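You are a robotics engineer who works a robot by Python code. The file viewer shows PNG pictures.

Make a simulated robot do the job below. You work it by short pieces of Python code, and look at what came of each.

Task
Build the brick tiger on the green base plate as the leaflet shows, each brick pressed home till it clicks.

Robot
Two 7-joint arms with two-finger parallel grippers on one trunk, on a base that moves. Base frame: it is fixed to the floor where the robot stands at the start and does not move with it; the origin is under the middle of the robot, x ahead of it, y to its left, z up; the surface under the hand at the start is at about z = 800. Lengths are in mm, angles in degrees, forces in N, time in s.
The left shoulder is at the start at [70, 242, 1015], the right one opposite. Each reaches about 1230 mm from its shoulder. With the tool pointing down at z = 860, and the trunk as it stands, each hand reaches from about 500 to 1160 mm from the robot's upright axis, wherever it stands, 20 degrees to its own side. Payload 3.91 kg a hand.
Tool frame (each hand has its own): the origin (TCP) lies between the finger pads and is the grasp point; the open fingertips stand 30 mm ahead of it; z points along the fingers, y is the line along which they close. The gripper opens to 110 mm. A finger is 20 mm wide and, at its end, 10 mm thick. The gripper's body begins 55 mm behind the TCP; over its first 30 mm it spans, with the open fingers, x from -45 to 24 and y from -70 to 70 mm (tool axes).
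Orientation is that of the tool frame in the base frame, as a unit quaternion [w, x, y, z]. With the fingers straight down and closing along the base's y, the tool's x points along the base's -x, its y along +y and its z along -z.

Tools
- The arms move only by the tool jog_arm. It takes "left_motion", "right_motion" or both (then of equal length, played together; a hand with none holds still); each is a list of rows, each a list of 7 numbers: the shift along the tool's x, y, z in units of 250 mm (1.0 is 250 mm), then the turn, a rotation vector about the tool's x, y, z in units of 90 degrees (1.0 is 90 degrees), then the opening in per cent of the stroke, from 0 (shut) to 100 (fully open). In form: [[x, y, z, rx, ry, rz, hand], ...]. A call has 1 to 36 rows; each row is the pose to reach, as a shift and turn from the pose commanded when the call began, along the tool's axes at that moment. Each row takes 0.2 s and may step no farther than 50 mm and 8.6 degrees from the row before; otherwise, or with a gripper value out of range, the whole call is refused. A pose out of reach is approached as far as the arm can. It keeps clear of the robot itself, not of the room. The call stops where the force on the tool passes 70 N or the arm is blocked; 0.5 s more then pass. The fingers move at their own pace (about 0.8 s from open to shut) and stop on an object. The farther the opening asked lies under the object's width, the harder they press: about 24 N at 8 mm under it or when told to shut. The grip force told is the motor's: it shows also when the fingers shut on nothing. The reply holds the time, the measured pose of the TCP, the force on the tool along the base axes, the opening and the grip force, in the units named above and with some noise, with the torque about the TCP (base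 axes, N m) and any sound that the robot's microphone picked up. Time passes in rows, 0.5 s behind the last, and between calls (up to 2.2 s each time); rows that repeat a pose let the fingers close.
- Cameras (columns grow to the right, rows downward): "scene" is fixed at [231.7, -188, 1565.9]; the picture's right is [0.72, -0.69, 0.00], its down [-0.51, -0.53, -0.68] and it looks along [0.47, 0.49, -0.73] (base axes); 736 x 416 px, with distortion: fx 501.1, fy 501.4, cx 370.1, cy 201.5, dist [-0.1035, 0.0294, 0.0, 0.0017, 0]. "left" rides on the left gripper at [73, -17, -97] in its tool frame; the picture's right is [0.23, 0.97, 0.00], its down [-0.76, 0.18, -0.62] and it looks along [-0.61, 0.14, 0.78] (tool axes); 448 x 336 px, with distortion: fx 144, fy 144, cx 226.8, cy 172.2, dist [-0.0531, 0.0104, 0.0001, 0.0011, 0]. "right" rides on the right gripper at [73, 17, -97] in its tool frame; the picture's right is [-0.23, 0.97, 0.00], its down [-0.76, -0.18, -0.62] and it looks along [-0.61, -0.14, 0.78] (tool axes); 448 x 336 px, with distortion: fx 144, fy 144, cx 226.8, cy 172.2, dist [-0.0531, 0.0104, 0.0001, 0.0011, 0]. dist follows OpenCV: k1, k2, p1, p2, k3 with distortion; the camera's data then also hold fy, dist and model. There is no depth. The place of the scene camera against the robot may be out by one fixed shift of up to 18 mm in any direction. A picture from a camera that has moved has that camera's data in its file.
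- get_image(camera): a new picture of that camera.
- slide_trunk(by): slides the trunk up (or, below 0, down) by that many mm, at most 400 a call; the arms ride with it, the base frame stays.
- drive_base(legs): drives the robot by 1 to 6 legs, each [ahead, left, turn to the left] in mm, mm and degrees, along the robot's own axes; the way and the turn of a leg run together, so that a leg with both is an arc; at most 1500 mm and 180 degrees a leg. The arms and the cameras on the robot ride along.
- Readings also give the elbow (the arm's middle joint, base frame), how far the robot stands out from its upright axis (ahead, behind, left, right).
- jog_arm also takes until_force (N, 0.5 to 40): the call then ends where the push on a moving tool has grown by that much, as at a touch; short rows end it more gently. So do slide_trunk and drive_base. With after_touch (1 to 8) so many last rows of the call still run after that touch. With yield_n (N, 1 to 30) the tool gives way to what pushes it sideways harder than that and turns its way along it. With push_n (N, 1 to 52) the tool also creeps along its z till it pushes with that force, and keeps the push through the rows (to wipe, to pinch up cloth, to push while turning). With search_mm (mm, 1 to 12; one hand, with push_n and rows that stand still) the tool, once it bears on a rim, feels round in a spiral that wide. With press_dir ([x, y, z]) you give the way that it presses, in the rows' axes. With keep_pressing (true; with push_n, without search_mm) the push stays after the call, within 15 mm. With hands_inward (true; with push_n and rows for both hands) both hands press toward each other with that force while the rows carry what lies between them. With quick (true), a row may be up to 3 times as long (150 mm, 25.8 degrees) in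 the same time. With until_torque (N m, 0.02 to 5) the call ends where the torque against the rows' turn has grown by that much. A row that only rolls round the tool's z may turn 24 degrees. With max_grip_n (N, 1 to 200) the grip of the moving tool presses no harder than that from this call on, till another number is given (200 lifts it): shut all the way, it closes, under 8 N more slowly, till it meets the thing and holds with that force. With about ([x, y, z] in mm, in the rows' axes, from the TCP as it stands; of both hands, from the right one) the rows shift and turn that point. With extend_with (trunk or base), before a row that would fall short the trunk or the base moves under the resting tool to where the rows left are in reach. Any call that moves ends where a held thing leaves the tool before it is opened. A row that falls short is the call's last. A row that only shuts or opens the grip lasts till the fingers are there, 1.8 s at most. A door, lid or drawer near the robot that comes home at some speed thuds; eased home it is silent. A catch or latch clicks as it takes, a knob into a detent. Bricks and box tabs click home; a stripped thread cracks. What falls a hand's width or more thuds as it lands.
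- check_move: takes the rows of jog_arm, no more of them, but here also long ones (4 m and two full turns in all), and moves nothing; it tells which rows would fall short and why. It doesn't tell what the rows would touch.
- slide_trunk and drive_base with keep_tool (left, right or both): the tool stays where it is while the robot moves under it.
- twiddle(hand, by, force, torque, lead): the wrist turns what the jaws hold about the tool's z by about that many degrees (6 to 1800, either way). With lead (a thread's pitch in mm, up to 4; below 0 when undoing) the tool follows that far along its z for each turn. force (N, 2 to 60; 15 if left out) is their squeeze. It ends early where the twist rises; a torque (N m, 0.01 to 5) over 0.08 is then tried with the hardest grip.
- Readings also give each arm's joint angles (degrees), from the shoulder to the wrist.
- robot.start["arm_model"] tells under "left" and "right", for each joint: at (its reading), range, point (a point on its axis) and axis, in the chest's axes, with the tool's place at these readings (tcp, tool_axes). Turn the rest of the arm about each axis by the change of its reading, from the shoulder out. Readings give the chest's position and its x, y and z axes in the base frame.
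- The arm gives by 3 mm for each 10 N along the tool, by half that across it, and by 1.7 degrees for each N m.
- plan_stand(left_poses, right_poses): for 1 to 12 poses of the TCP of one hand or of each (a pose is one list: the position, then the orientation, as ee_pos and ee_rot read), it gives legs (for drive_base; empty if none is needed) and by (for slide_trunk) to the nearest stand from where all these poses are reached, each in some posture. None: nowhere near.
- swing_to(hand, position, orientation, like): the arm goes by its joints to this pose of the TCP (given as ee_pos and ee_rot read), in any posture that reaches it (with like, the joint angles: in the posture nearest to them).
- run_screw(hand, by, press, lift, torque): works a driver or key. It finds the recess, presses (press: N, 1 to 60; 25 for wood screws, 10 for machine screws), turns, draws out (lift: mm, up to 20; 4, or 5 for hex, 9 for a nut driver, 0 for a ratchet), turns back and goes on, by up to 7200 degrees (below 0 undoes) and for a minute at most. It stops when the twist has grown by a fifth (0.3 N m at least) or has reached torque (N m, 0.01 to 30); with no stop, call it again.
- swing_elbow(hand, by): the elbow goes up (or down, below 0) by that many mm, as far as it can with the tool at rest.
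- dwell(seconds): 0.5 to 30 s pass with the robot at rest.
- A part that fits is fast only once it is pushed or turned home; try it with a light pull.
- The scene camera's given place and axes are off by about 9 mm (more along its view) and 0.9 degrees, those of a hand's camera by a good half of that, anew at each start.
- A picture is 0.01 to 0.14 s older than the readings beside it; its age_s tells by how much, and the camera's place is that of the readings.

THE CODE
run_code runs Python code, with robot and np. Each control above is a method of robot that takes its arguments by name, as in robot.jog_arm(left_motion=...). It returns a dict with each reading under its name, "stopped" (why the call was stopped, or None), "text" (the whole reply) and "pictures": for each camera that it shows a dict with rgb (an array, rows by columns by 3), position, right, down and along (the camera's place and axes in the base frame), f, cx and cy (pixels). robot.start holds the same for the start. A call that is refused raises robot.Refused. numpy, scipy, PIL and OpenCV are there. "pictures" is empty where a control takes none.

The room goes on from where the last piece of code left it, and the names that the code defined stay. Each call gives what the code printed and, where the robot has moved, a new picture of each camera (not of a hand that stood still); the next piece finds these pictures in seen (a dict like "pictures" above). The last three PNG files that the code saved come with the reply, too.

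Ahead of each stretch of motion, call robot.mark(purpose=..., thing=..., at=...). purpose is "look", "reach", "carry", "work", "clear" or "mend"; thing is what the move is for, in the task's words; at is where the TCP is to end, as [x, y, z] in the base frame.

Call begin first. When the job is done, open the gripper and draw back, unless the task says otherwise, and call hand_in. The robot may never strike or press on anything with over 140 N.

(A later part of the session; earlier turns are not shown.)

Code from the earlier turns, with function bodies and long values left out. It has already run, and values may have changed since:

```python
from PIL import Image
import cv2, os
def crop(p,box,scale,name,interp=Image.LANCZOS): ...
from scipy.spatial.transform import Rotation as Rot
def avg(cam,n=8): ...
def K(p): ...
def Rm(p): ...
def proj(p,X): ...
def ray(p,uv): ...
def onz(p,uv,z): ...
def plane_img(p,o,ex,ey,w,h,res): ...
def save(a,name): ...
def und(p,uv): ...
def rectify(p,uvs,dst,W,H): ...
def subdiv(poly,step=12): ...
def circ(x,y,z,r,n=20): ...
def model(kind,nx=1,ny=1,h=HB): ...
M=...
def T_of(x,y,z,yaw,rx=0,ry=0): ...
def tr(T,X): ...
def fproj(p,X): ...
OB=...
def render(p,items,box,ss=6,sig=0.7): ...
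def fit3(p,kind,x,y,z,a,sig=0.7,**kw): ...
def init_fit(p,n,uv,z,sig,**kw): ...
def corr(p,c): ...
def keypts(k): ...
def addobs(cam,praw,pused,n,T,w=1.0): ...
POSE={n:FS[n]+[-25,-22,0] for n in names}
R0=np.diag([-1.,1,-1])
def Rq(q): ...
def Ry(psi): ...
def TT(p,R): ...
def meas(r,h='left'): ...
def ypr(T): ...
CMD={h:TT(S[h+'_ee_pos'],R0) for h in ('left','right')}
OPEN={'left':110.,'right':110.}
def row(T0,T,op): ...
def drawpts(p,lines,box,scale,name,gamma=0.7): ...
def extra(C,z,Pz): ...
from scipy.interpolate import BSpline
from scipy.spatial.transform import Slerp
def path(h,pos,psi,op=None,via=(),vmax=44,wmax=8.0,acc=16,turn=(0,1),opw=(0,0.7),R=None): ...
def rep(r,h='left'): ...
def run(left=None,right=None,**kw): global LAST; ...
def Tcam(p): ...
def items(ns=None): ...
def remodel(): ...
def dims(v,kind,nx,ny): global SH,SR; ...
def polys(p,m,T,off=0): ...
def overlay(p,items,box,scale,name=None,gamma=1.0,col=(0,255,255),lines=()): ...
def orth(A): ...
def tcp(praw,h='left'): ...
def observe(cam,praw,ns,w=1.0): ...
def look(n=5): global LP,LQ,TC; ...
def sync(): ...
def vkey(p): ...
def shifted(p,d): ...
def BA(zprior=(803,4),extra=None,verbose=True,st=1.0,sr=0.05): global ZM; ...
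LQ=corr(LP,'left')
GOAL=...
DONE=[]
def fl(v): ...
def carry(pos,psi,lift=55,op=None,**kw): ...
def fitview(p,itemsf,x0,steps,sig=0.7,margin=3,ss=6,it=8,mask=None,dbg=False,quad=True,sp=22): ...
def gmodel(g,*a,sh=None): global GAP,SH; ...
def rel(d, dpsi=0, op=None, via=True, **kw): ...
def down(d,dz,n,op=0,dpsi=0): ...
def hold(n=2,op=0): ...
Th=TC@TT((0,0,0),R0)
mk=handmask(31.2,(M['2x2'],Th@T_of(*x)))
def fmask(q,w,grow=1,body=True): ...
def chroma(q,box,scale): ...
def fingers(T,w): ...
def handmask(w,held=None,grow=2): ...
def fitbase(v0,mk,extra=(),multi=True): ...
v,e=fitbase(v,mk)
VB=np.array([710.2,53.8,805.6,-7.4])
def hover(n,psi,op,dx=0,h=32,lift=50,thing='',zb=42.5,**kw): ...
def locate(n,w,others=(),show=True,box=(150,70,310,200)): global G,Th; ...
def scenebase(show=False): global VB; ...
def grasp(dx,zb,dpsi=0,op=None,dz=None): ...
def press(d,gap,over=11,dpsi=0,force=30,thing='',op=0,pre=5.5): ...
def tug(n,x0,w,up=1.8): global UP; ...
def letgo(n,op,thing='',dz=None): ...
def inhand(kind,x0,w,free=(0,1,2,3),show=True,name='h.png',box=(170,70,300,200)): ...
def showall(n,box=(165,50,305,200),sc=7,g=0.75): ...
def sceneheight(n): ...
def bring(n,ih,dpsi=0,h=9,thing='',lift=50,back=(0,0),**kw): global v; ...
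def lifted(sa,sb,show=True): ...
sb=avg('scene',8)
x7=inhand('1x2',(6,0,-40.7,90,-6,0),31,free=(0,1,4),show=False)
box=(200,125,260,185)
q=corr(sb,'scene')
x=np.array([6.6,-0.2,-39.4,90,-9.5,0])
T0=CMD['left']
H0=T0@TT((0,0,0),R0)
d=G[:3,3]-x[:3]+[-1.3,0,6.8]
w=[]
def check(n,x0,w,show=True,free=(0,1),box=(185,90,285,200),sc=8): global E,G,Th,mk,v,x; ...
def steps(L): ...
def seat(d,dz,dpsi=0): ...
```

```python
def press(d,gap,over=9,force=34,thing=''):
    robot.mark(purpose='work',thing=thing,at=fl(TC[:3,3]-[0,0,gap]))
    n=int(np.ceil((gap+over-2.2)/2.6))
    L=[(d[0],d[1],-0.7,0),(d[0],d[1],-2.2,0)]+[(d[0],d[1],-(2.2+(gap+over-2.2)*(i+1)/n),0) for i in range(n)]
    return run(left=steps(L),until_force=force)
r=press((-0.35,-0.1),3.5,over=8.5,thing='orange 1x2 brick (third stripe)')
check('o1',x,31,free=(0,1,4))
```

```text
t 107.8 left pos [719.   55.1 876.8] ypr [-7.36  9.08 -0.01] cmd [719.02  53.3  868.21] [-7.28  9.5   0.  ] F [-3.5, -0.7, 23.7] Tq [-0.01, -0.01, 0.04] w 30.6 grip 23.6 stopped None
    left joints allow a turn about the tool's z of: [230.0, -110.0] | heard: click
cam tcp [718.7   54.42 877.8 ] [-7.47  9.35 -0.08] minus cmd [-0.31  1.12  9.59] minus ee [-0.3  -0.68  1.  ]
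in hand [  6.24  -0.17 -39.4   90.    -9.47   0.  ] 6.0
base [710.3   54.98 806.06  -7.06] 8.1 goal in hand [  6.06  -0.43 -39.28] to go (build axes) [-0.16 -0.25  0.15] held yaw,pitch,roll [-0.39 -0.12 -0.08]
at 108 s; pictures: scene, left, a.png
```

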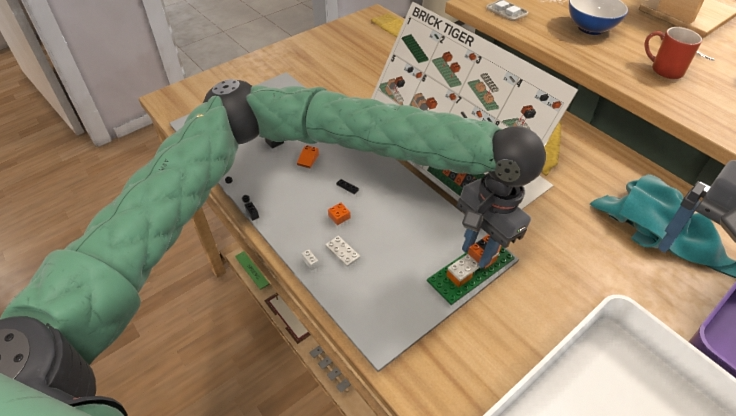

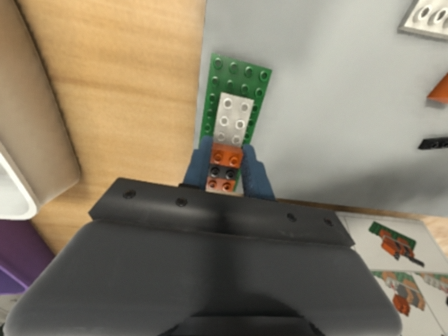

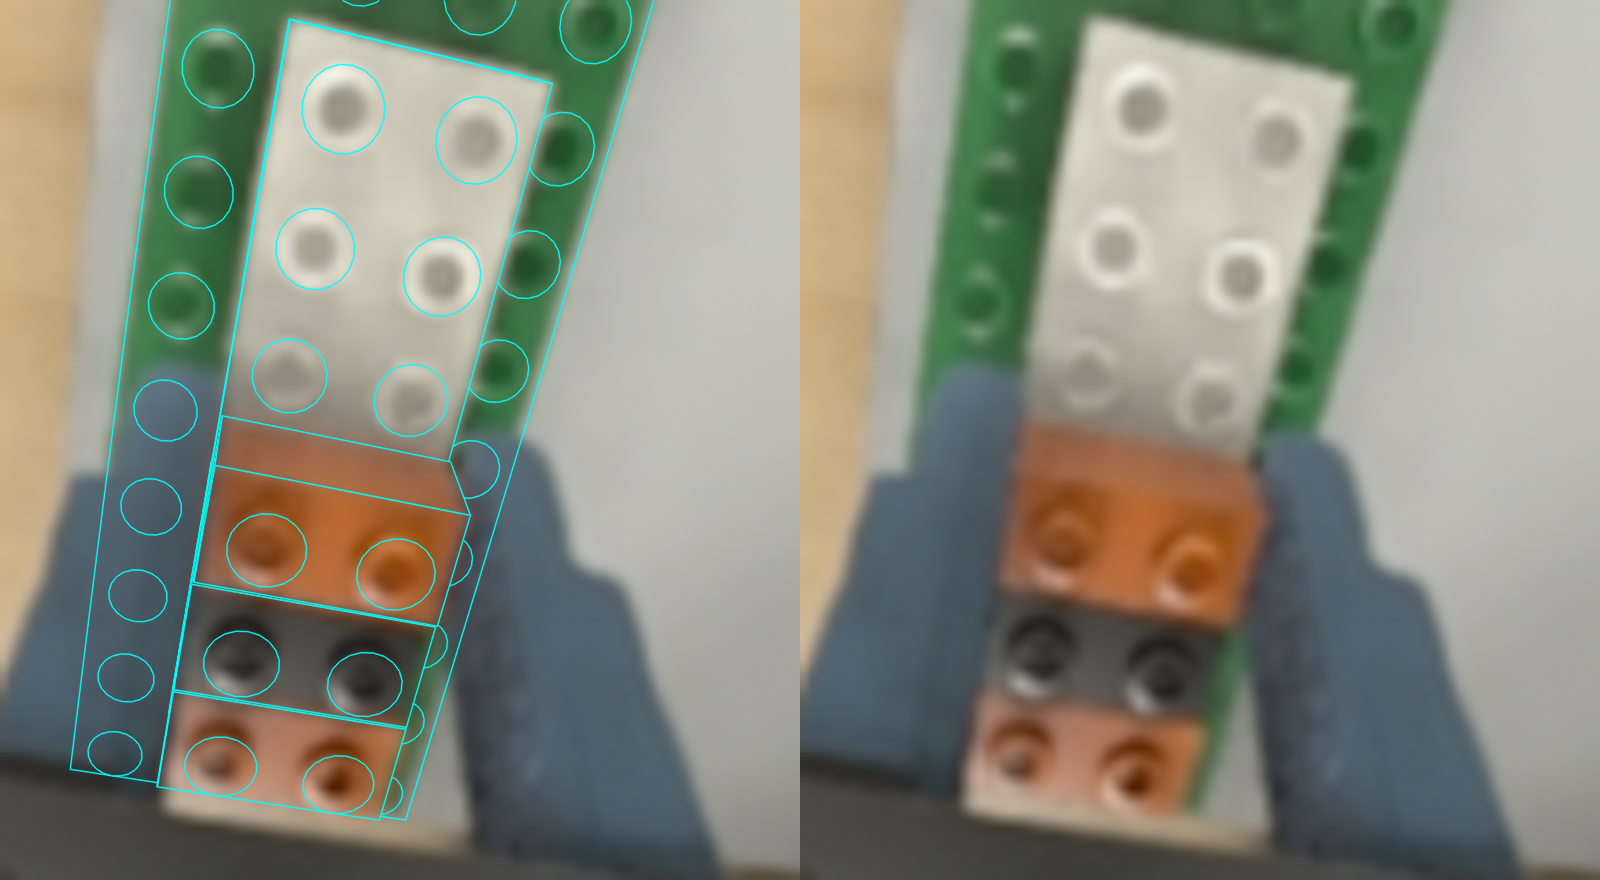

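```python
def path(h,pos,psi,op=None,via=(),vmax=46,wmax=8.2,acc=16,turn=(0,1),opw=(0,0.7),R=None,soft=False):
    T0=CMD[h]; op0=OPEN[h]; op=op0 if op is None else op
    C=np.array([T0[:3,3]]+[np.array(v,float) for v in via]+[np.array(pos,float)])
    k=min(2,len(C)-1); kn=np.r_[np.zeros(k),np.linspace(0,1,len(C)-k+1),np.ones(k)]
    X=BSpline(kn,C,k)(np.linspace(0,1,600)); s=np.r_[0,np.cumsum(np.linalg.norm(np.diff(X,axis=0),axis=1))]; L=max(s[-1],1e-6)
    R1=Ry(psi) if R is None else R
    sl=Slerp([0,1],Rot.from_matrix([T0[:3,:3],R1])); ang=np.degrees(Rot.from_matrix(T0[:3,:3].T@R1).magnitude())
    for n in range(2,60):
        v=np.minimum(np.minimum(np.arange(n)+.6,np.arange(n)[::-1]+.45)*acc,vmax)
        if soft: v=np.minimum(np.r_[6,13,21,31,40,np.full(n,vmax)][:n],np.r_[3,6,9,13,19,27,37,np.full(n,vmax)][:n][::-1])
        if v.sum()<L: continue
        u=np.cumsum(v)/v.sum(); a=np.clip((u-turn[0])/(turn[1]-turn[0]),0,1)
        if soft:
            wv=np.where((u>turn[0])&(np.r_[0,u[:-1]]<turn[1]),np.minimum(v,22),0); a=np.cumsum(wv)/wv.sum()
        if np.diff(np.r_[0,a]).max()*ang<=wmax: break
    o=op0+(op-op0)*np.clip((u-opw[0])/(opw[1]-opw[0]),0,1)
    return [(TT([np.interp(ui*L,s,X[:,j]) for j in range(3)],sl(min(ai,1)).as_matrix()),oi) for ui,ai,oi in zip(u,a,o)]
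def carry(pos,psi,lift=55,op=None,drop=32,lean=(0,0),free0=22,free1=0,**kw):
    p0=CMD['left'][:3,3]; pos=np.array(pos,float); top=max(p0[2]+lift,pos[2]+drop); pe=pos+np.r_[lean,0]
    d=pe-p0; d[2]=0; L=np.linalg.norm(d); d/=L; k=min(50,L/3); Lt=L+2*top-p0[2]-pos[2]-25
    via=[np.r_[p0[:2],(p0[2]+top)/2],np.r_[p0[:2],top],np.r_[(p0+d*k)[:2],top+4],np.r_[(pe-d*k)[:2],top+4],np.r_[pe[:2],top],np.r_[((pe+pos)/2)[:2],(top+pos[2])/2]]
    kw['turn']=(free0/Lt,1-free1/Lt); kw.pop('acc',None)
    return path('left',pos,psi,op,via=via,soft=True,**kw)
ok=tug('o1',x,31,up=2.2)
if ok:
    r=letgo('o1',44,'orange 1x2 brick (third stripe)')
    OFF=np.array([-0.2,1.3,0])
    r=hover('k2',POSE['k2'][2]-90,40.5,dx=4,h=32,thing='black 1x2 brick (fourth stripe)',lift=38)
    u=locate('k2',41,['e1'])
    scenebase(); sceneheight('o1')
```

```text
t 108.8 left pos [719.5  55.2 881.6] ypr [-7.36  9.53 -0.04] cmd [718.5   53.19 880.46] [-7.28  9.5   0.  ] F [-0.4, 0.5, -1.5] Tq [0.0, 0.03, 0.04] w 30.6 grip 23.6 stopped None
    left joints allow a turn about the tool's z of: [230.0, -110.0]
cam tcp [720.08  54.69 881.66] [-7.42  9.43  0.05] minus cmd [1.58 1.5  1.21] minus ee [ 0.58 -0.51  0.06]
in hand [  6.25  -0.16 -39.4   90.    -9.47   0.  ] 6.3
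base [711.93  55.43 808.54  -7.17] 8.2 goal in hand [  6.56  -0.32 -40.6 ] to go (build axes) [ 0.11 -0.16 -1.23] held yaw,pitch,roll [-0.26 -0.04  0.05]
build moved against the hand by [ 0.5   0.1  -1.31]
at 109 s; pictures: scene, left
```

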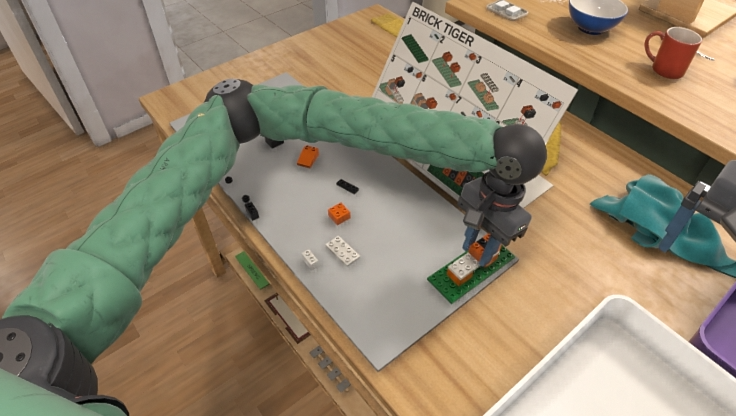

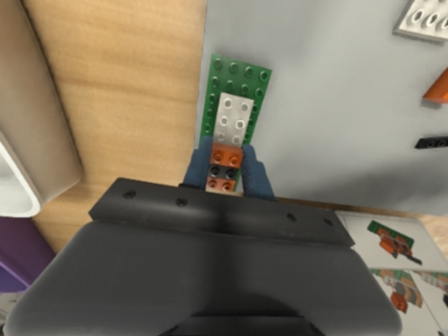

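```python
old=np.array(Image.open('a.png'))[:,800:]
new=overlay(LQ,[],(185,90,285,200),8,None,0.75)
save(np.hstack([old,new]),'cmp.png')
def shift(a,b,box):
    A=cv2.cvtColor(a[box[1]:box[3],box[0]:box[2]],cv2.COLOR_RGB2GRAY).astype(np.float32);B=cv2.cvtColor(b[box[1]:box[3],box[0]:box[2]],cv2.COLOR_RGB2GRAY).astype(np.float32)
    return cv2.findTransformECC(A,B,np.eye(2,3,dtype=np.float32),cv2.MOTION_TRANSLATION)[1][:,2]/8
for nm,b in (('white near',(270,0,580,220)),('held',(200,470,470,610)),('o2',(165,690,400,830)),('k1',(185,600,420,720))): print(nm,shift(old,new,b))
for dz in (-1.5,0,1.5):
    u,e=fitview(LQ,lambda v:[(M['base'],T_of(*v))]+[(M[OB[n][0]],T_of(*v)@T_of(*GOAL[n])) for n in DONE],v+[-.2*dz,0,dz,0],[.3,.3,.4,.2],0.8,mask=mk,it=20,ss=5); print(u,e,(np.linalg.inv(Th)@T_of(*u)@T_of(*GOAL['o1']))[:3,3])
```

```text
white near [-0.02  0.03]
held [-0.   -0.01]
o2 [0.01 0.01]
k1 [ 0.   -0.02]
[711.75  55.46 809.35  -7.02] 8.154197355200573 [  6.25  -0.29 -39.82]
[711.75  55.44 809.33  -7.01] 8.157696403031546 [  6.25  -0.31 -39.85]
[711.76  55.46 809.31  -7.03] 8.234172375330573 [  6.26  -0.29 -39.86]
at 109 s; pictures: cmp.png
```

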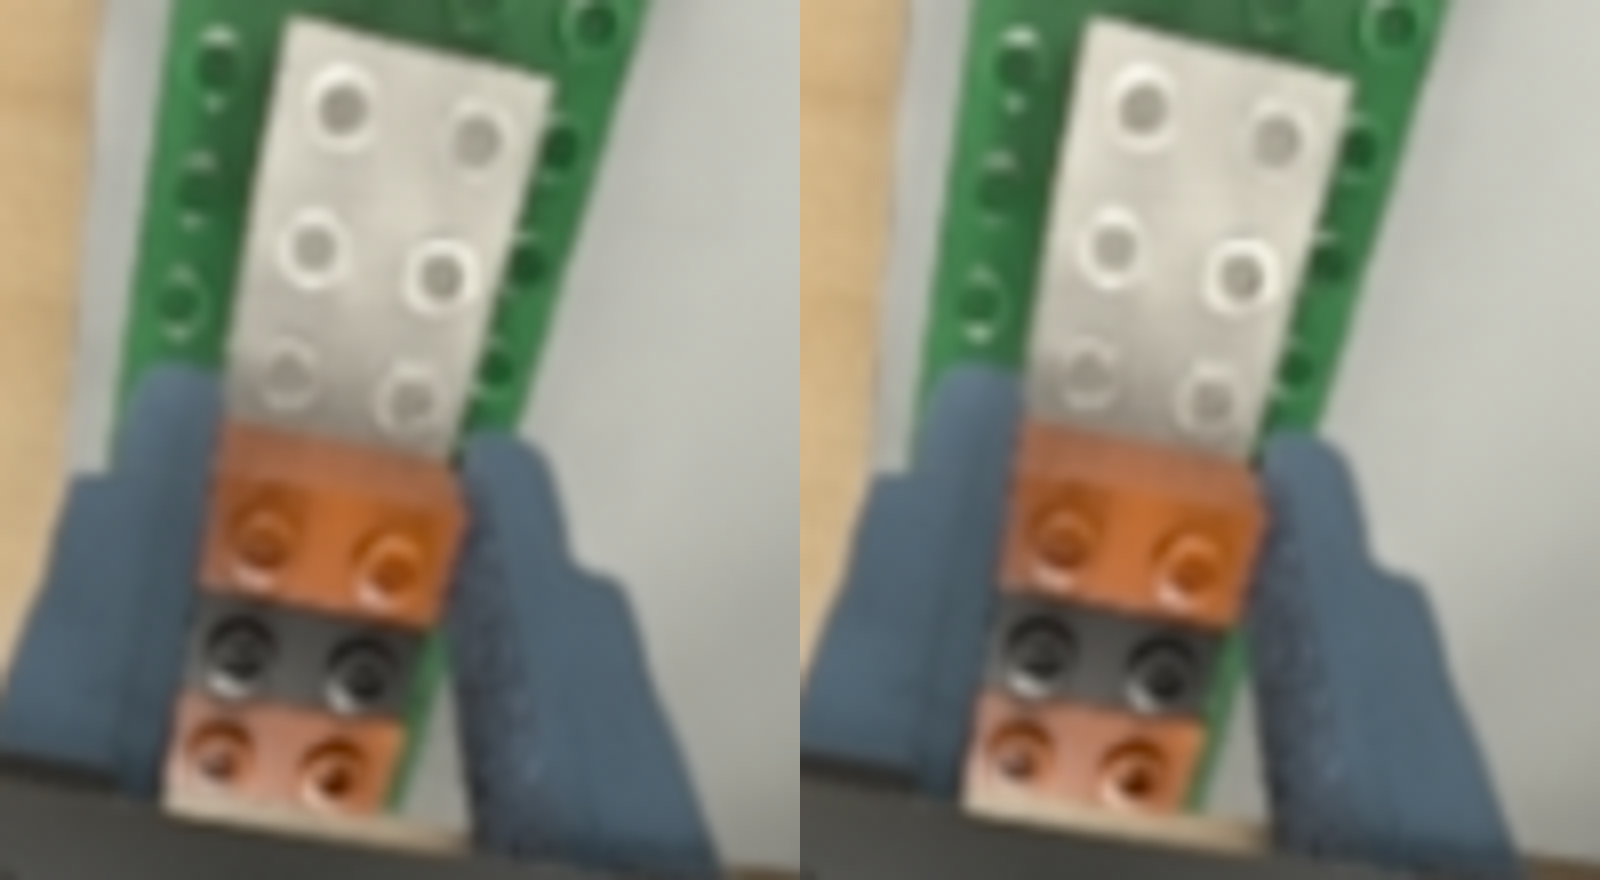

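```python
def tug(n,up=1.5,op=0):
    global UP
    a=LP['rgb'].mean(-1).astype(np.float32); m_=np.zeros(a.shape,np.uint8)
    for k in DONE+['base']:
        for uv,l in polys(LQ,M[OB[k][0]],T_of(*v)@(T_of(*GOAL[k]) if k!='base' else np.eye(4))): cv2.fillPoly(m_,[np.round(uv).astype(np.int32)],1)
    m_=(m_&mk).astype(np.uint8); z0=(TC[2,3]+LAST['left_ee_pos'][2])/2
    F=LAST['left_force']; dz=F[2]/2.62+1.0; UP=up; A=T_of(0,0,0,v[3])[:3,:3].T@np.array([F[0],F[1],0])*0.15
    r=run(left=steps([(A[0]*.6,A[1]*.6,dz*.55,op),(A[0],A[1],dz,op),(A[0],A[1],dz+up,op)]))
    look(); b=LP['rgb'].mean(-1).astype(np.float32)
    s=cv2.findTransformECC(a,b,np.eye(2,3,dtype=np.float32),cv2.MOTION_TRANSLATION,(3,50,1e-5),m_,3)[1][:,2]
    print('hand rose',round((TC[2,3]+LAST['left_ee_pos'][2])/2-z0,1),'build shift in picture px',s)
    return np.abs(s).max()<0.25
r=letgo('o1',44,'orange 1x2 brick (third stripe)',dz=-3.2)
OFF=np.array([-0.2,1.3,0])
r=hover('k2',POSE['k2'][2]-90,40.5,dx=4,h=32,thing='black 1x2 brick (fourth stripe)',lift=38)
u=locate('k2',41,['e1'])
scenebase(); sceneheight('o1')
```

```text
t 109.9 left pos [719.6  53.8 878.1] ypr [-7.36  9.55  0.08] cmd [718.5   53.19 877.26] [-7.28  9.5   0.  ] F [0.1, -0.5, 0.0] Tq [0.01, 0.04, -0.01] w 43.6 grip 0.2 stopped None
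    left joints allow a turn about the tool's z of: [230.0, -110.0]
t 114.8 left pos [499.8 444.3 870.5] ypr [-11.71   0.33  -0.15] cmd [501.98 442.78 872.1 ] [-11.78   0.     0.  ] F [0.3, 0.4, -0.5] Tq [-0.03, 0.0, -0.02] w 40.5 grip 0.1 stopped None
    left joints allow a turn about the tool's z of: [200.0, -130.0]
cam tcp [501.9  442.9  873.56] [-11.71   0.3   -0.2 ] minus cmd [-0.09  0.11  1.46] minus ee [ 2.1  -1.4   3.06]
k2 [505.66 440.44  79.45] 5.5 zm 807.0 in hand frame [  4.54  -1.41 -66.53] 91.16
free z (array([508.38, 440.57, 801.43,  78.98]), np.float64(3.933361802637901))
scene base [711.5   54.46  -7.12] 9.2
scene height of o1 [711.47  54.47  -7.14   0.31] 9.2
at 115 s; pictures: scene, left, a.png
```

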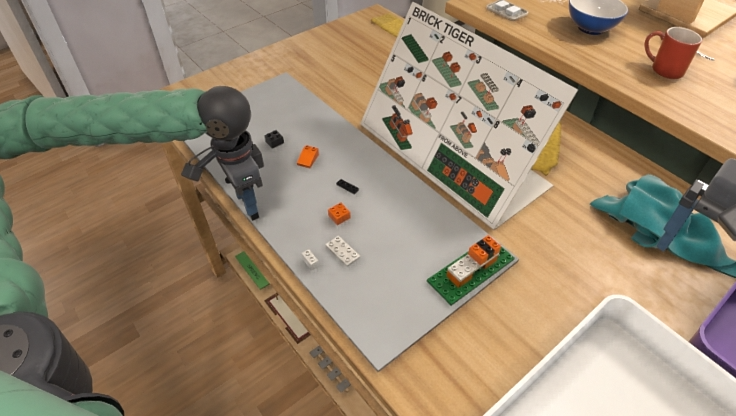

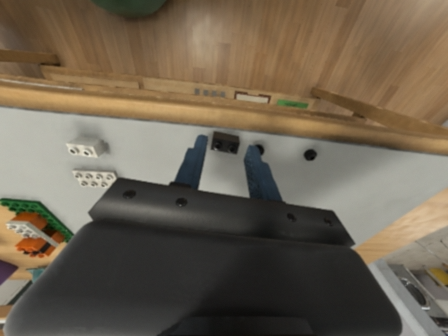

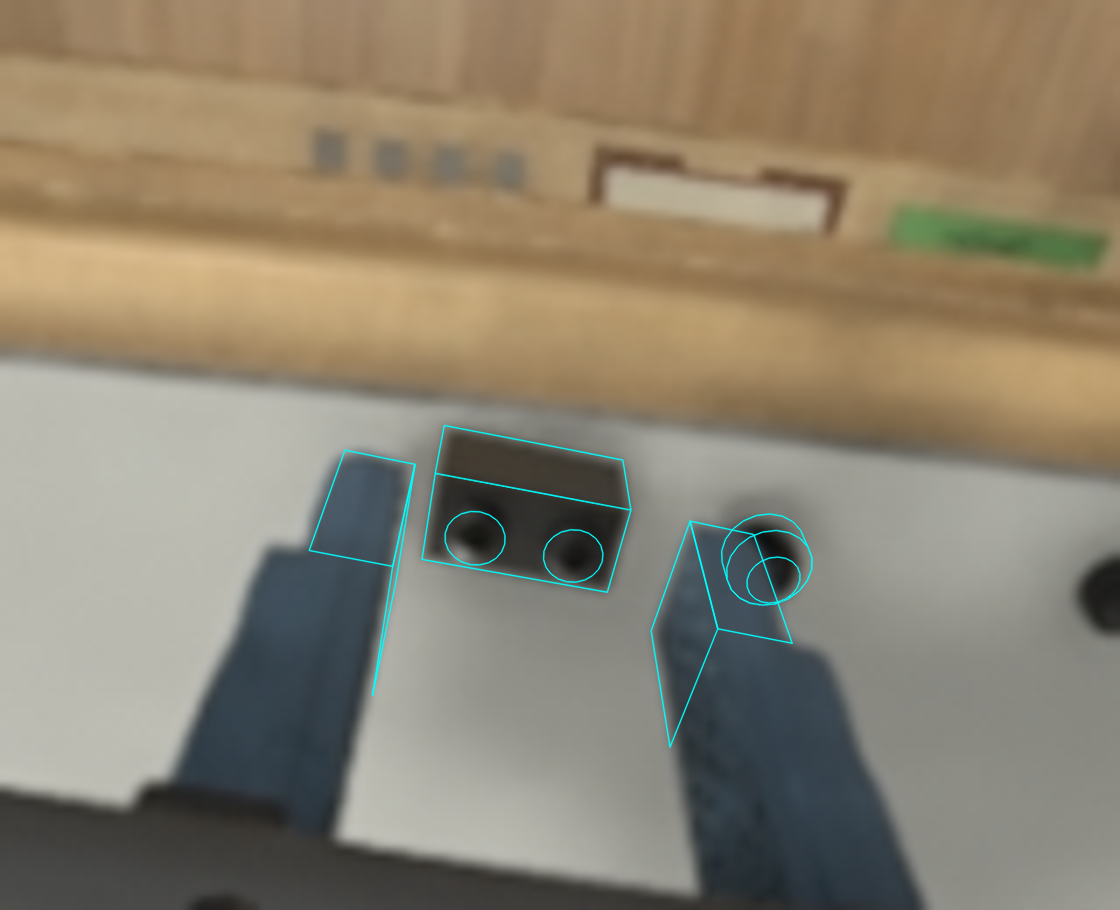

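```python
def bring(n,ih,dpsi=0,h=9,thing='',lift=50,back=(0,0),lean=(0,0),**kw):
    global v
    v=VB.copy(); psi=VB[3]+0.45+dpsi; A=T_of(*VB)[:3,:3]
    g=tr(T_of(*VB),GOAL[n][:3])-T_of(0,0,0,psi)[:3,:3]@np.array([ih[0],-0.3,ih[2]])
    robot.mark(purpose='carry',thing=thing,at=fl(g))
    w=carry(g+A@[back[0],back[1],h]-OFF,psi,lift,lean=(A@[lean[0],lean[1],0])[:2],free0=8,free1=kw.pop('free1',32),**kw)
    return run(left=w)
r=grasp(4.0,40.7,dpsi=0.7)
look(); x=inhand('1x2',(4,0,-40.5,90),31,free=(0,1),show=False)
OFF=np.array([0.3,2.0,0.2])
if x[0]>2.8:
    r=bring('k2',x,h=8.5,back=(-4,0),lean=(-10,0),thing='black 1x2 brick (fourth stripe)')
    check('k2',x,31,free=(0,1,4))
```

```text
t 116.3 left pos [502.2 444.4 845.8] ypr [-11.14   0.13   0.1 ] cmd [502.22 441.29 846.27] [-11.08   0.     0.  ] F [0.9, 0.4, -0.5] Tq [-0.02, 0.0, -0.03] w 30.6 grip 24.1 stopped None
    left joints allow a turn about the tool's z of: [200.0, -130.0]
cam tcp [502.52 440.72 845.93] [-11.15   0.16   0.13] minus cmd [ 0.29 -0.57 -0.34] minus ee [ 0.32 -3.68  0.13]
in hand [  4.22   0.32 -40.5   90.     0.     0.  ] 5.1
t 121.3 left pos [695.2  58.4 885. ] ypr [-7.34  0.01  0.11] cmd [694.85  54.48 886.4 ] [-7.17  0.    0.  ] F [-0.2, 0.0, -0.3] Tq [0.01, -0.01, 0.0] w 30.6 grip 24.4 stopped None
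    left joints allow a turn about the tool's z of: [240.0, -100.0]
cam tcp [696.35  55.38 886.5 ] [-7.4  -0.13  0.09] minus cmd [1.5 0.9 0.1] minus ee [ 1.15 -3.02  1.5 ]
in hand [  4.75   0.39 -40.5   90.    -1.72   0.  ] 7.0
base [711.61  52.52 806.08  -7.28] 7.2 goal in hand [  7.39  -0.96 -48.44] to go (build axes) [ 2.65 -1.34 -7.93] held yaw,pitch,roll [-0.12 -1.85  0.09]
at 121 s; pictures: scene, left, a.png
```

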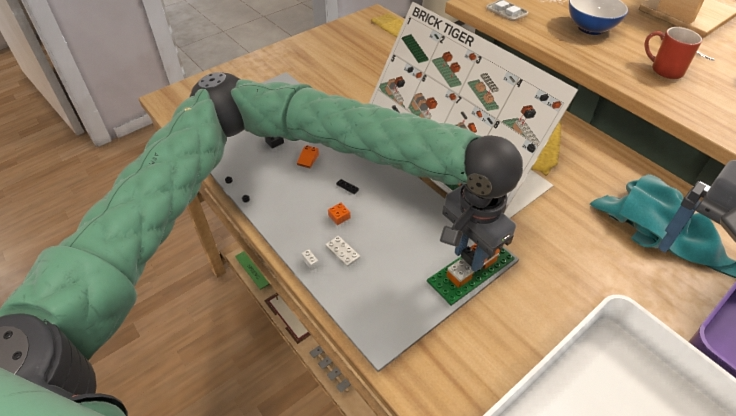

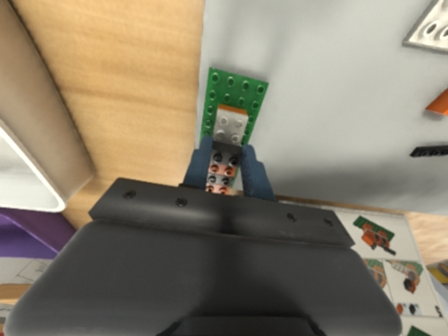

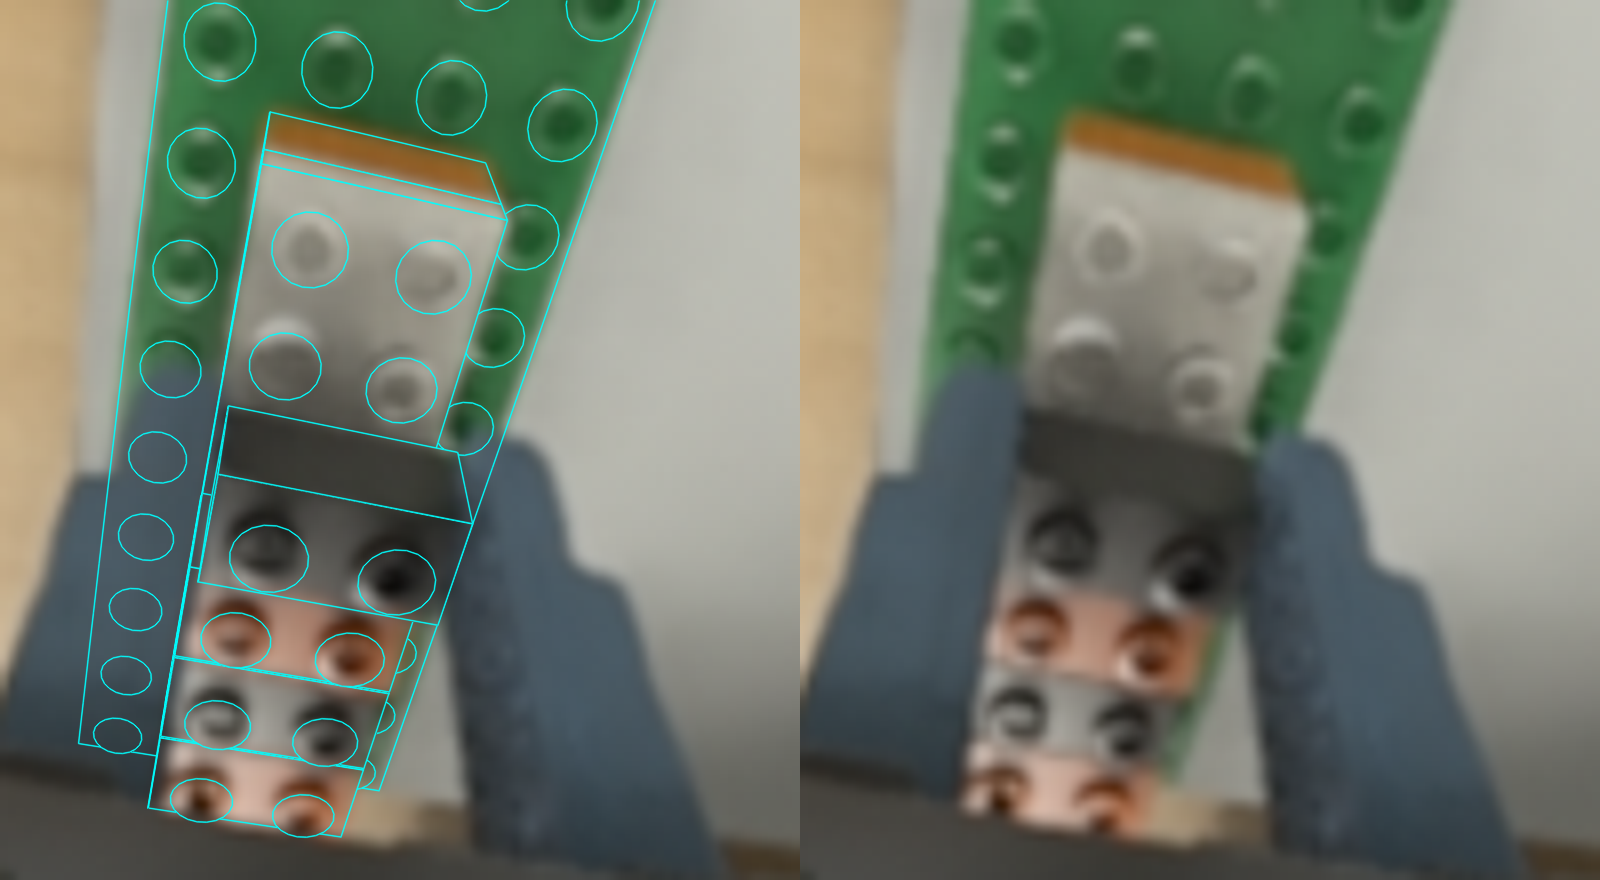

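```python
x=np.array([4.2,0,-40.5,90,0,0])
r=seat((3.0,-0.65),-4.9,0.0)
check('k2',x,31)
```

```text
t 122.1 left pos [698.7  55.9 881.4] ypr [-7.34  0.01  0.11] cmd [697.74  53.45 881.5 ] [-7.17  0.    0.  ] F [-0.1, 0.9, 0.4] Tq [-0.02, 0.0, 0.03] w 30.6 grip 24.8 stopped None
    left joints allow a turn about the tool's z of: [240.0, -100.0]
cam tcp [698.36  54.85 882.01] [-7.37  0.1   0.14] minus cmd [0.62 1.4  0.51] minus ee [-0.34 -1.05  0.61]
in hand [  4.25   0.33 -40.5   90.     0.     0.  ] 7.2
base [710.44  54.01 805.4   -7.02] 7.5 goal in hand [  4.16   0.55 -44.61] to go (build axes) [-0.1   0.23 -4.11] held yaw,pitch,roll [-0.36  0.1   0.14]
at 122 s; pictures: scene, left, a.png
```

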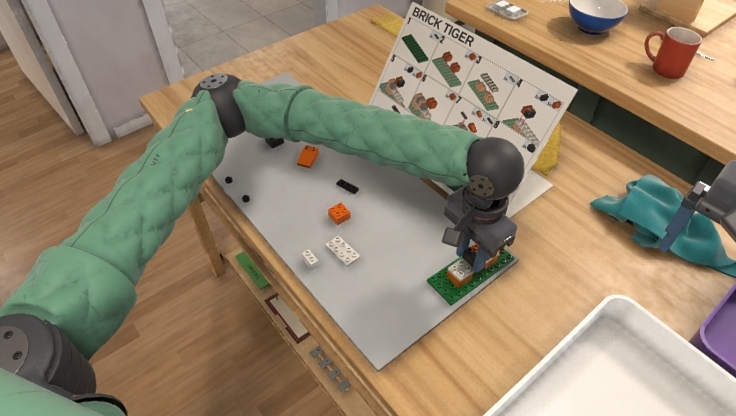

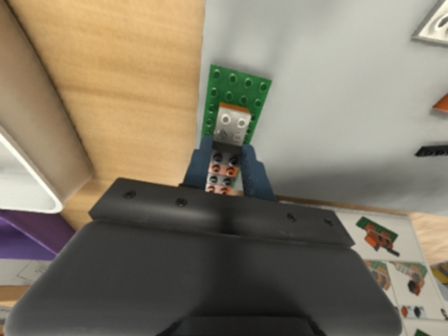

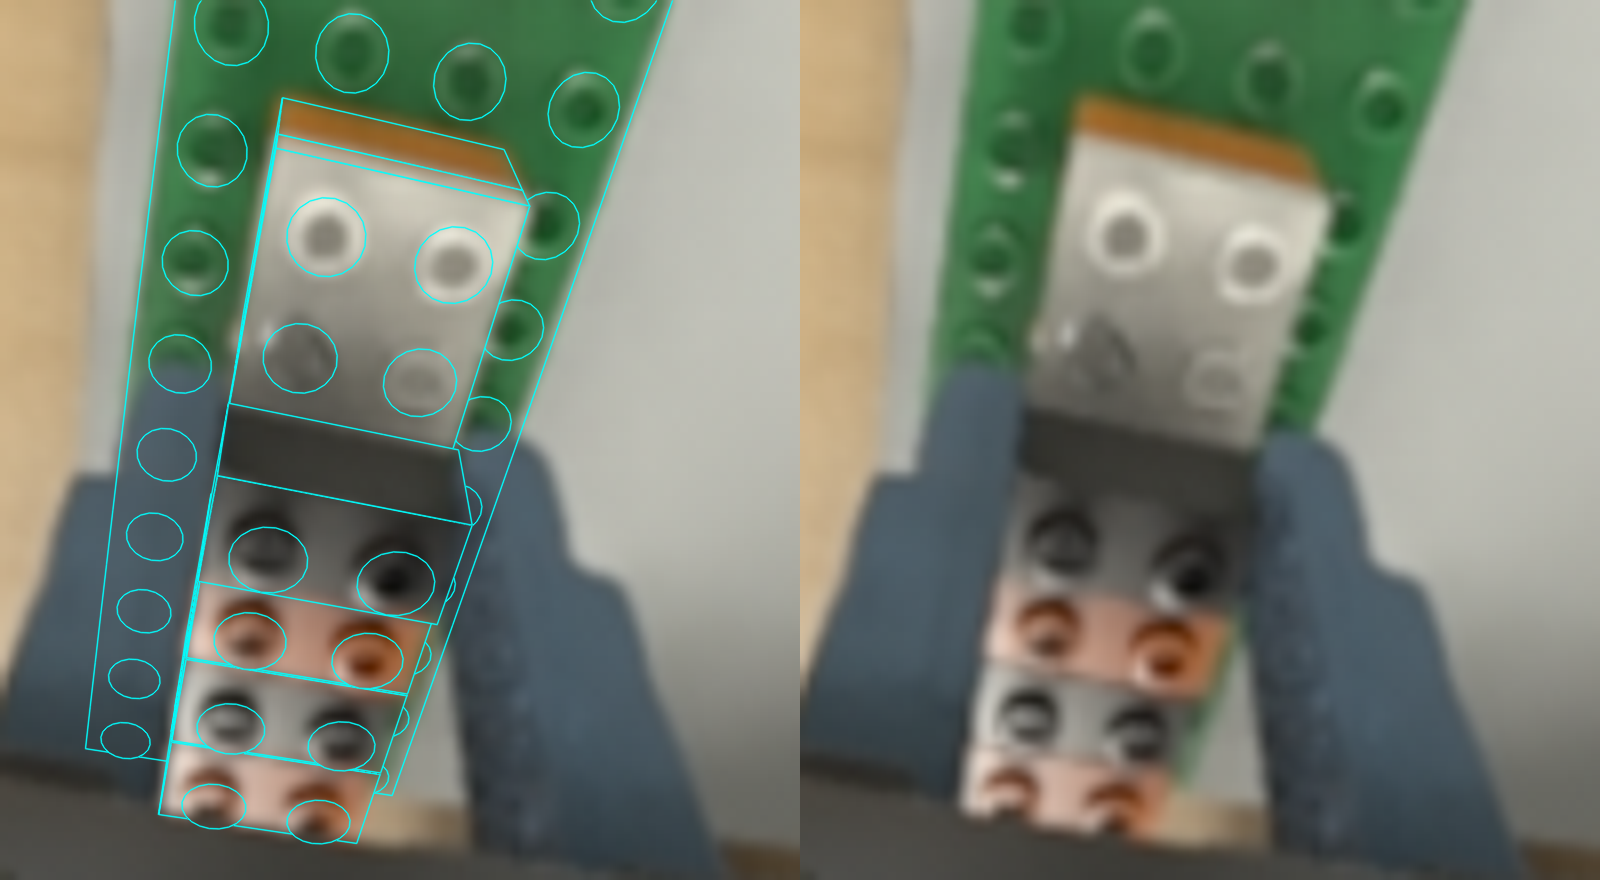

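```python
r=run(left=steps([(0,0.5,-0.4,0),(0,0.8,-1.2,0),(0,0.8,-2.5,0)]))
check('k2',x,31,show=False)
if E[2]>-3.0 and abs(G[1,3]+0.3)<0.55 and abs(E[0]+.2)<0.6:
    r=press((0,0),1.8,over=8.3,thing='black 1x2 brick (fourth stripe)')
    check('k2',x,31)
    if 'click' in r['text']: ok=tug('k2'); print(ok)
```

```text
t 123.0 left pos [698.3  57.4 879.8] ypr [-7.22 -0.11  0.12] cmd [697.84  54.25 879.  ] [-7.17  0.    0.  ] F [1.5, -0.7, 4.7] Tq [-0.02, -0.08, 0.01] w 30.6 grip 23.6 stopped None
    left joints allow a turn about the tool's z of: [240.0, -100.0]
cam tcp [699.07  56.23 882.05] [-7.4  -0.32  0.14] minus cmd [1.23 1.98 3.05] minus ee [ 0.77 -1.17  2.25]
in hand [  4.25   0.37 -40.5   90.     0.     0.  ] 7.0
base [711.44  54.28 806.23  -7.52] 7.5 goal in hand [  4.28  -0.42 -43.84] to go (build axes) [ 0.05 -0.78 -3.34] held yaw,pitch,roll [ 0.11 -0.32  0.14]
at 123 s; pictures: scene
```

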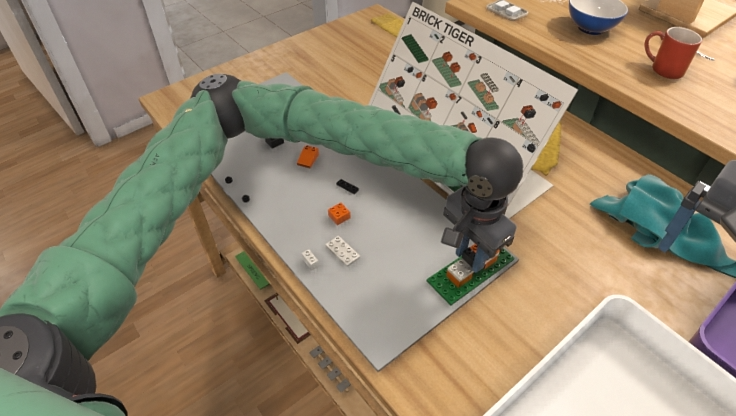

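```python
r=press((0.2,0),2.2,over=8.3,thing='black 1x2 brick (fourth stripe)')
check('k2',x,31)
if 'click' in r['text']: ok=tug('k2'); print(ok)
```

```text
t 124.6 left pos [698.4  56.7 876.7] ypr [-7.22  0.01  0.11] cmd [698.04  54.22 868.5 ] [-7.17  0.    0.  ] F [-2.2, 1.0, 21.6] Tq [0.06, 0.09, 0.02] w 30.6 grip 24.0 stopped None
    left joints allow a turn about the tool's z of: [240.0, -100.0] | heard: click
cam tcp [697.57  55.73 877.82] [-7.45 -0.09  0.03] minus cmd [-0.47  1.51  9.32] minus ee [-0.83 -0.97  1.12]
in hand [  4.39   0.33 -40.5   90.     0.     0.  ] 6.5
base [709.66  53.92 805.36  -7.23] 7.6 goal in hand [  4.16  -0.28 -40.47] to go (build axes) [-0.24 -0.61  0.03] held yaw,pitch,roll [-0.22 -0.09  0.03]
t 125.4 left pos [697.4  57.4 877.5] ypr [-7.34 -0.11  0.12] cmd [697.71  54.37 879.24] [-7.17  0.    0.  ] F [-0.9, -0.1, -0.7] Tq [-0.03, 0.02, -0.04] w 30.6 grip 24.6 stopped None
    left joints allow a turn about the tool's z of: [240.0, -100.0]
cam tcp [696.89  56.   878.09] [-7.43  0.02  0.05] minus cmd [-0.82  1.63 -1.15] minus ee [-0.51 -1.4   0.59]
hand rose 0.5 build shift in picture px [-0.03 -0.04]
True
at 125 s; pictures: scene, a.png
```

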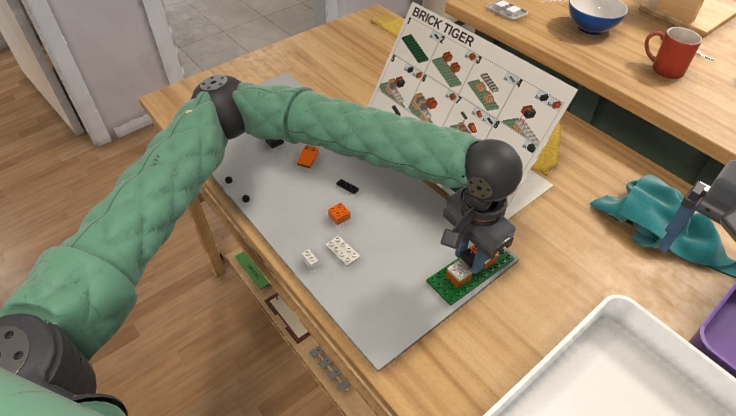

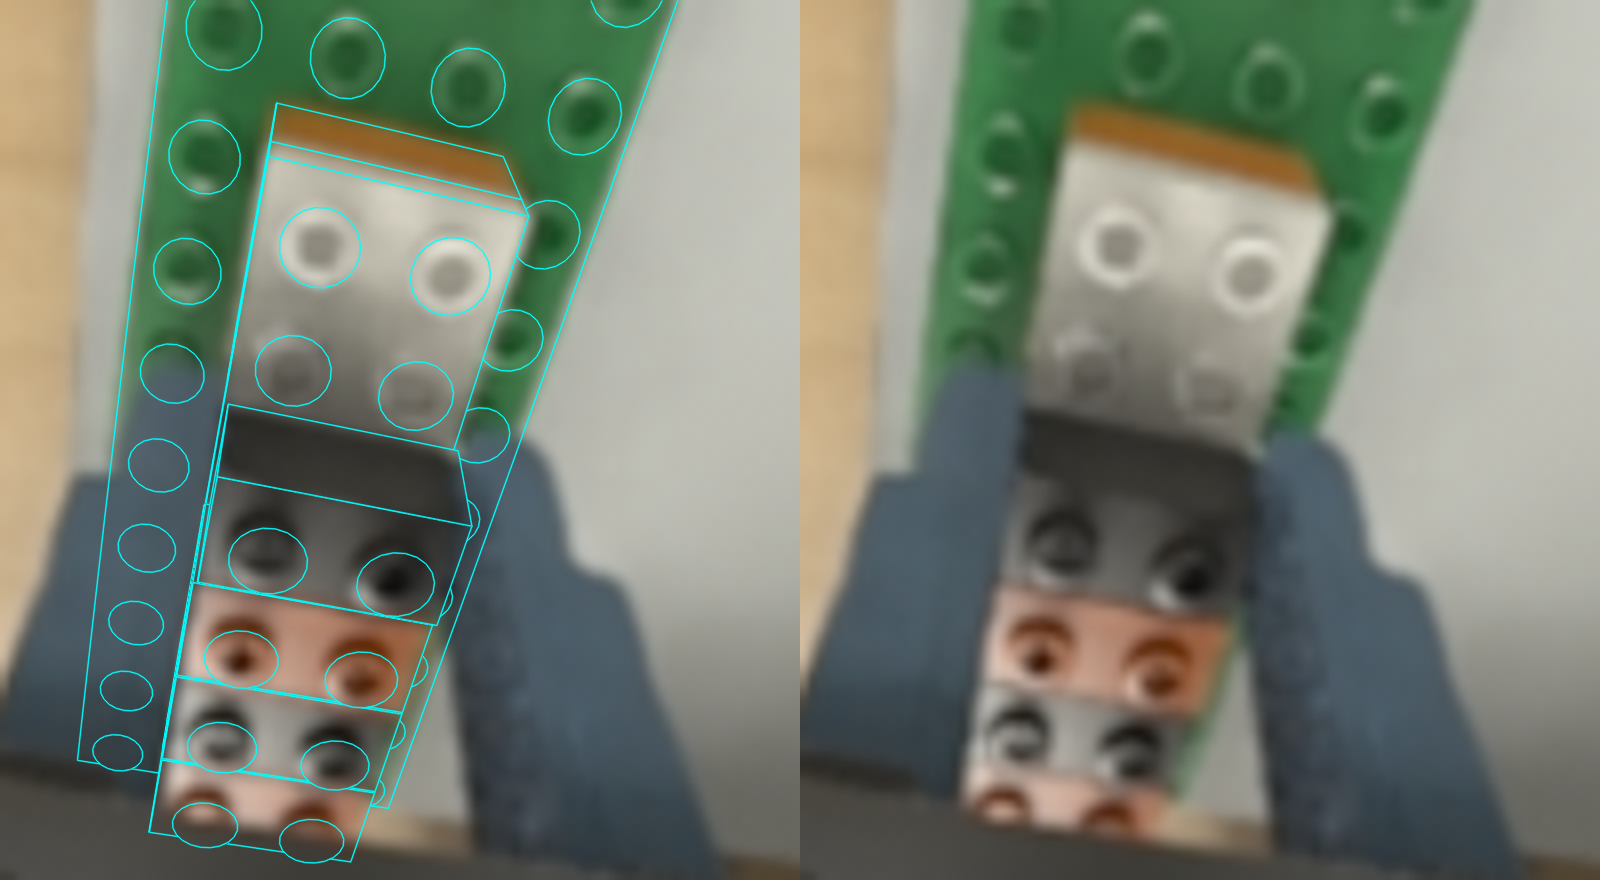

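```python
r=letgo('k2',44,'black 1x2 brick (fourth stripe)',dz=-1.2)
OFF=np.array([0,1.3,-0.2])
r=hover('Oa',POSE['Oa'][2],44,h=32,thing='orange 2x2 brick (neck)',lift=36)
u=locate('Oa',44)
scenebase(); sceneheight('k2')
```

```text
t 126.1 left pos [697.3  57.  877.5] ypr [-6.77  0.13  0.22] cmd [697.71  54.37 878.04] [-7.17  0.    0.  ] F [0.1, -0.9, -0.4] Tq [0.01, -0.02, 0.0] w 44.7 grip 0.0 stopped None
    left joints allow a turn about the tool's z of: [240.0, -100.0]
t 130.1 left pos [623.8 317.4 870.9] ypr [-7.8  -0.11  0.12] cmd [625.17 314.7  872.3 ] [-8.03  0.    0.  ] F [-0.5, -1.1, -0.6] Tq [-0.02, 0.02, 0.0] w 44.7 grip 0.2 stopped None
    left joints allow a turn about the tool's z of: [220.0, -120.0]
cam tcp [622.53 316.74 870.97] [-7.88  0.02  0.  ] minus cmd [-2.64  2.04 -1.33] minus ee [-1.27 -0.66  0.07]
Oa [623.91 316.21  -8.1 ] 6.6 zm 805.15 in hand frame [  1.47  -0.34 -65.82] -0.22
free z (array([624.8 , 316.28, 803.35,  -7.97]), np.float64(6.431737761462707))
scene base [710.2   54.84  -7.  ] 8.8
scene height of k2 [710.22  54.84  -6.99  -0.32] 8.8
at 130 s; pictures: scene, left, a.png
```

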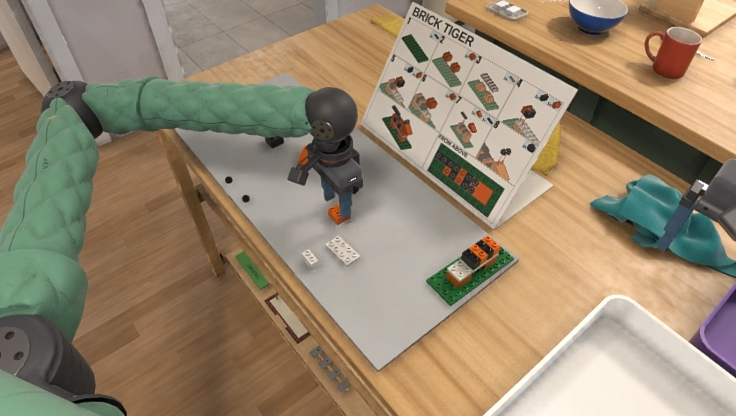

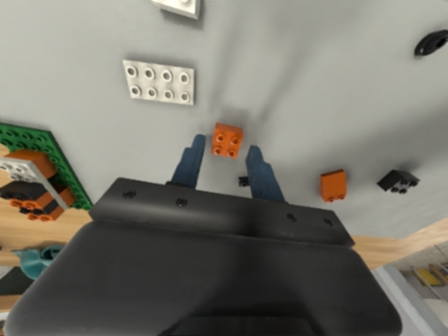

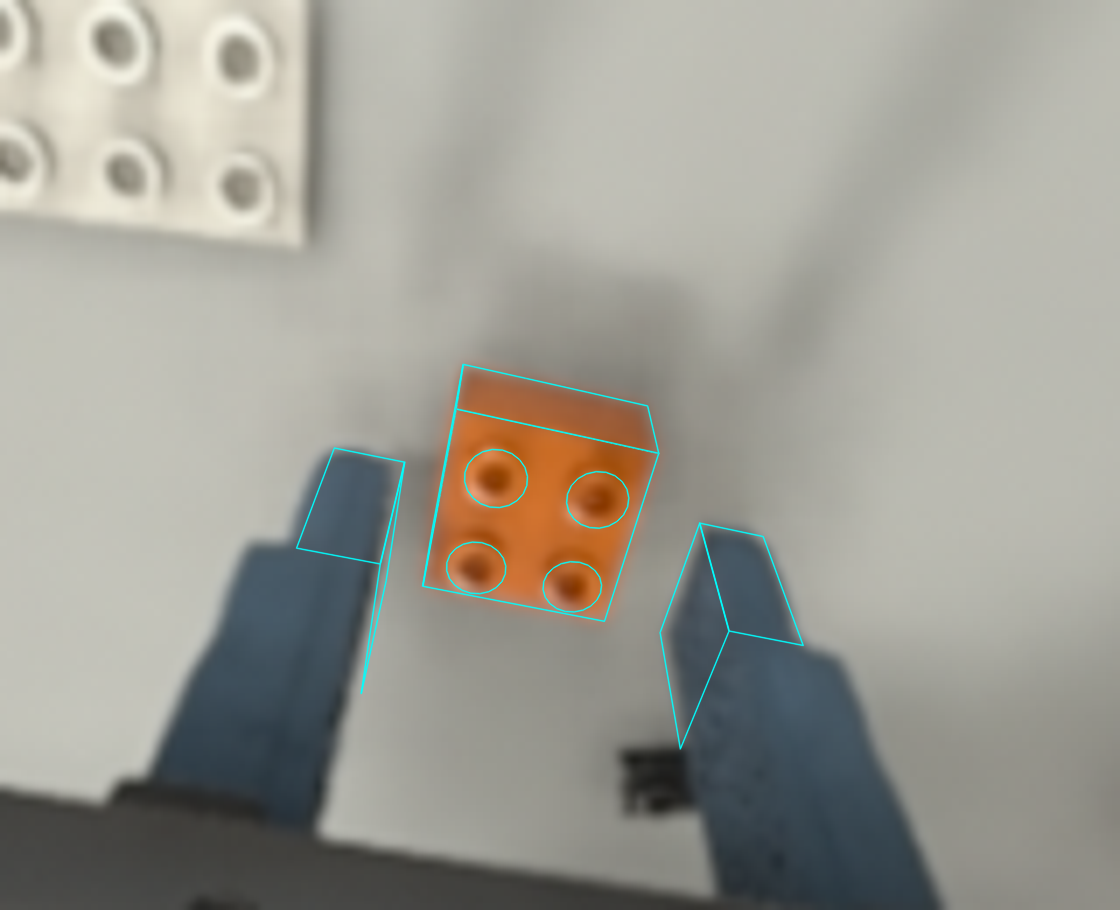

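```python
r=grasp(0.3,41.3,dpsi=-0.1)
look(); x=inhand('2x2',(0,0,-41.3,0),31,free=(0,1),show=False)
OFF=np.array([0.5,2.2,0.0])
r=bring('Oa',x,h=8.5,back=(-4,0),lean=(-10,0),thing='orange 2x2 brick (neck)')
check('Oa',x,31)
```

```text
t 132.2 left pos [624.9 315.1 847.7] ypr [-7.8   0.1  -0.24] cmd [626.28 314.2  847.78] [-8.13  0.    0.  ] F [0.5, -0.2, -0.4] Tq [0.0, 0.02, 0.01] w 30.7 grip 24.0 stopped None
    left joints allow a turn about the tool's z of: [220.0, -120.0]
cam tcp [626.84 313.96 848.58] [-7.9   0.05 -0.16] minus cmd [ 0.56 -0.24  0.81] minus ee [ 1.94 -1.14  0.88]
in hand [ -0.54  -0.41 -41.3    0.     0.     0.  ] 8.2
t 136.4 left pos [672.5  59.1 887.6] ypr [-6.77 -0.01 -0.11] cmd [674.28  57.17 887.4 ] [-7.05  0.    0.  ] F [0.8, -0.2, 0.4] Tq [-0.07, 0.01, -0.01] w 30.7 grip 24.1 stopped None
    left joints allow a turn about the tool's z of: [240.0, -100.0]
cam tcp [674.21  57.57 887.99] [-6.92  0.07 -0.07] minus cmd [-0.07  0.41  0.59] minus ee [ 1.71 -1.53  0.39]
in hand [ -0.28  -0.2  -41.3    0.     0.     0.  ] 10.9
base [710.63  54.24 804.85  -7.03] 6.4 goal in hand [  4.63   1.2  -51.13] to go (build axes) [ 4.9   1.4  -9.84] held yaw,pitch,roll [ 0.11  0.07 -0.07]
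at 136 s; pictures: scene, left, a.png
```

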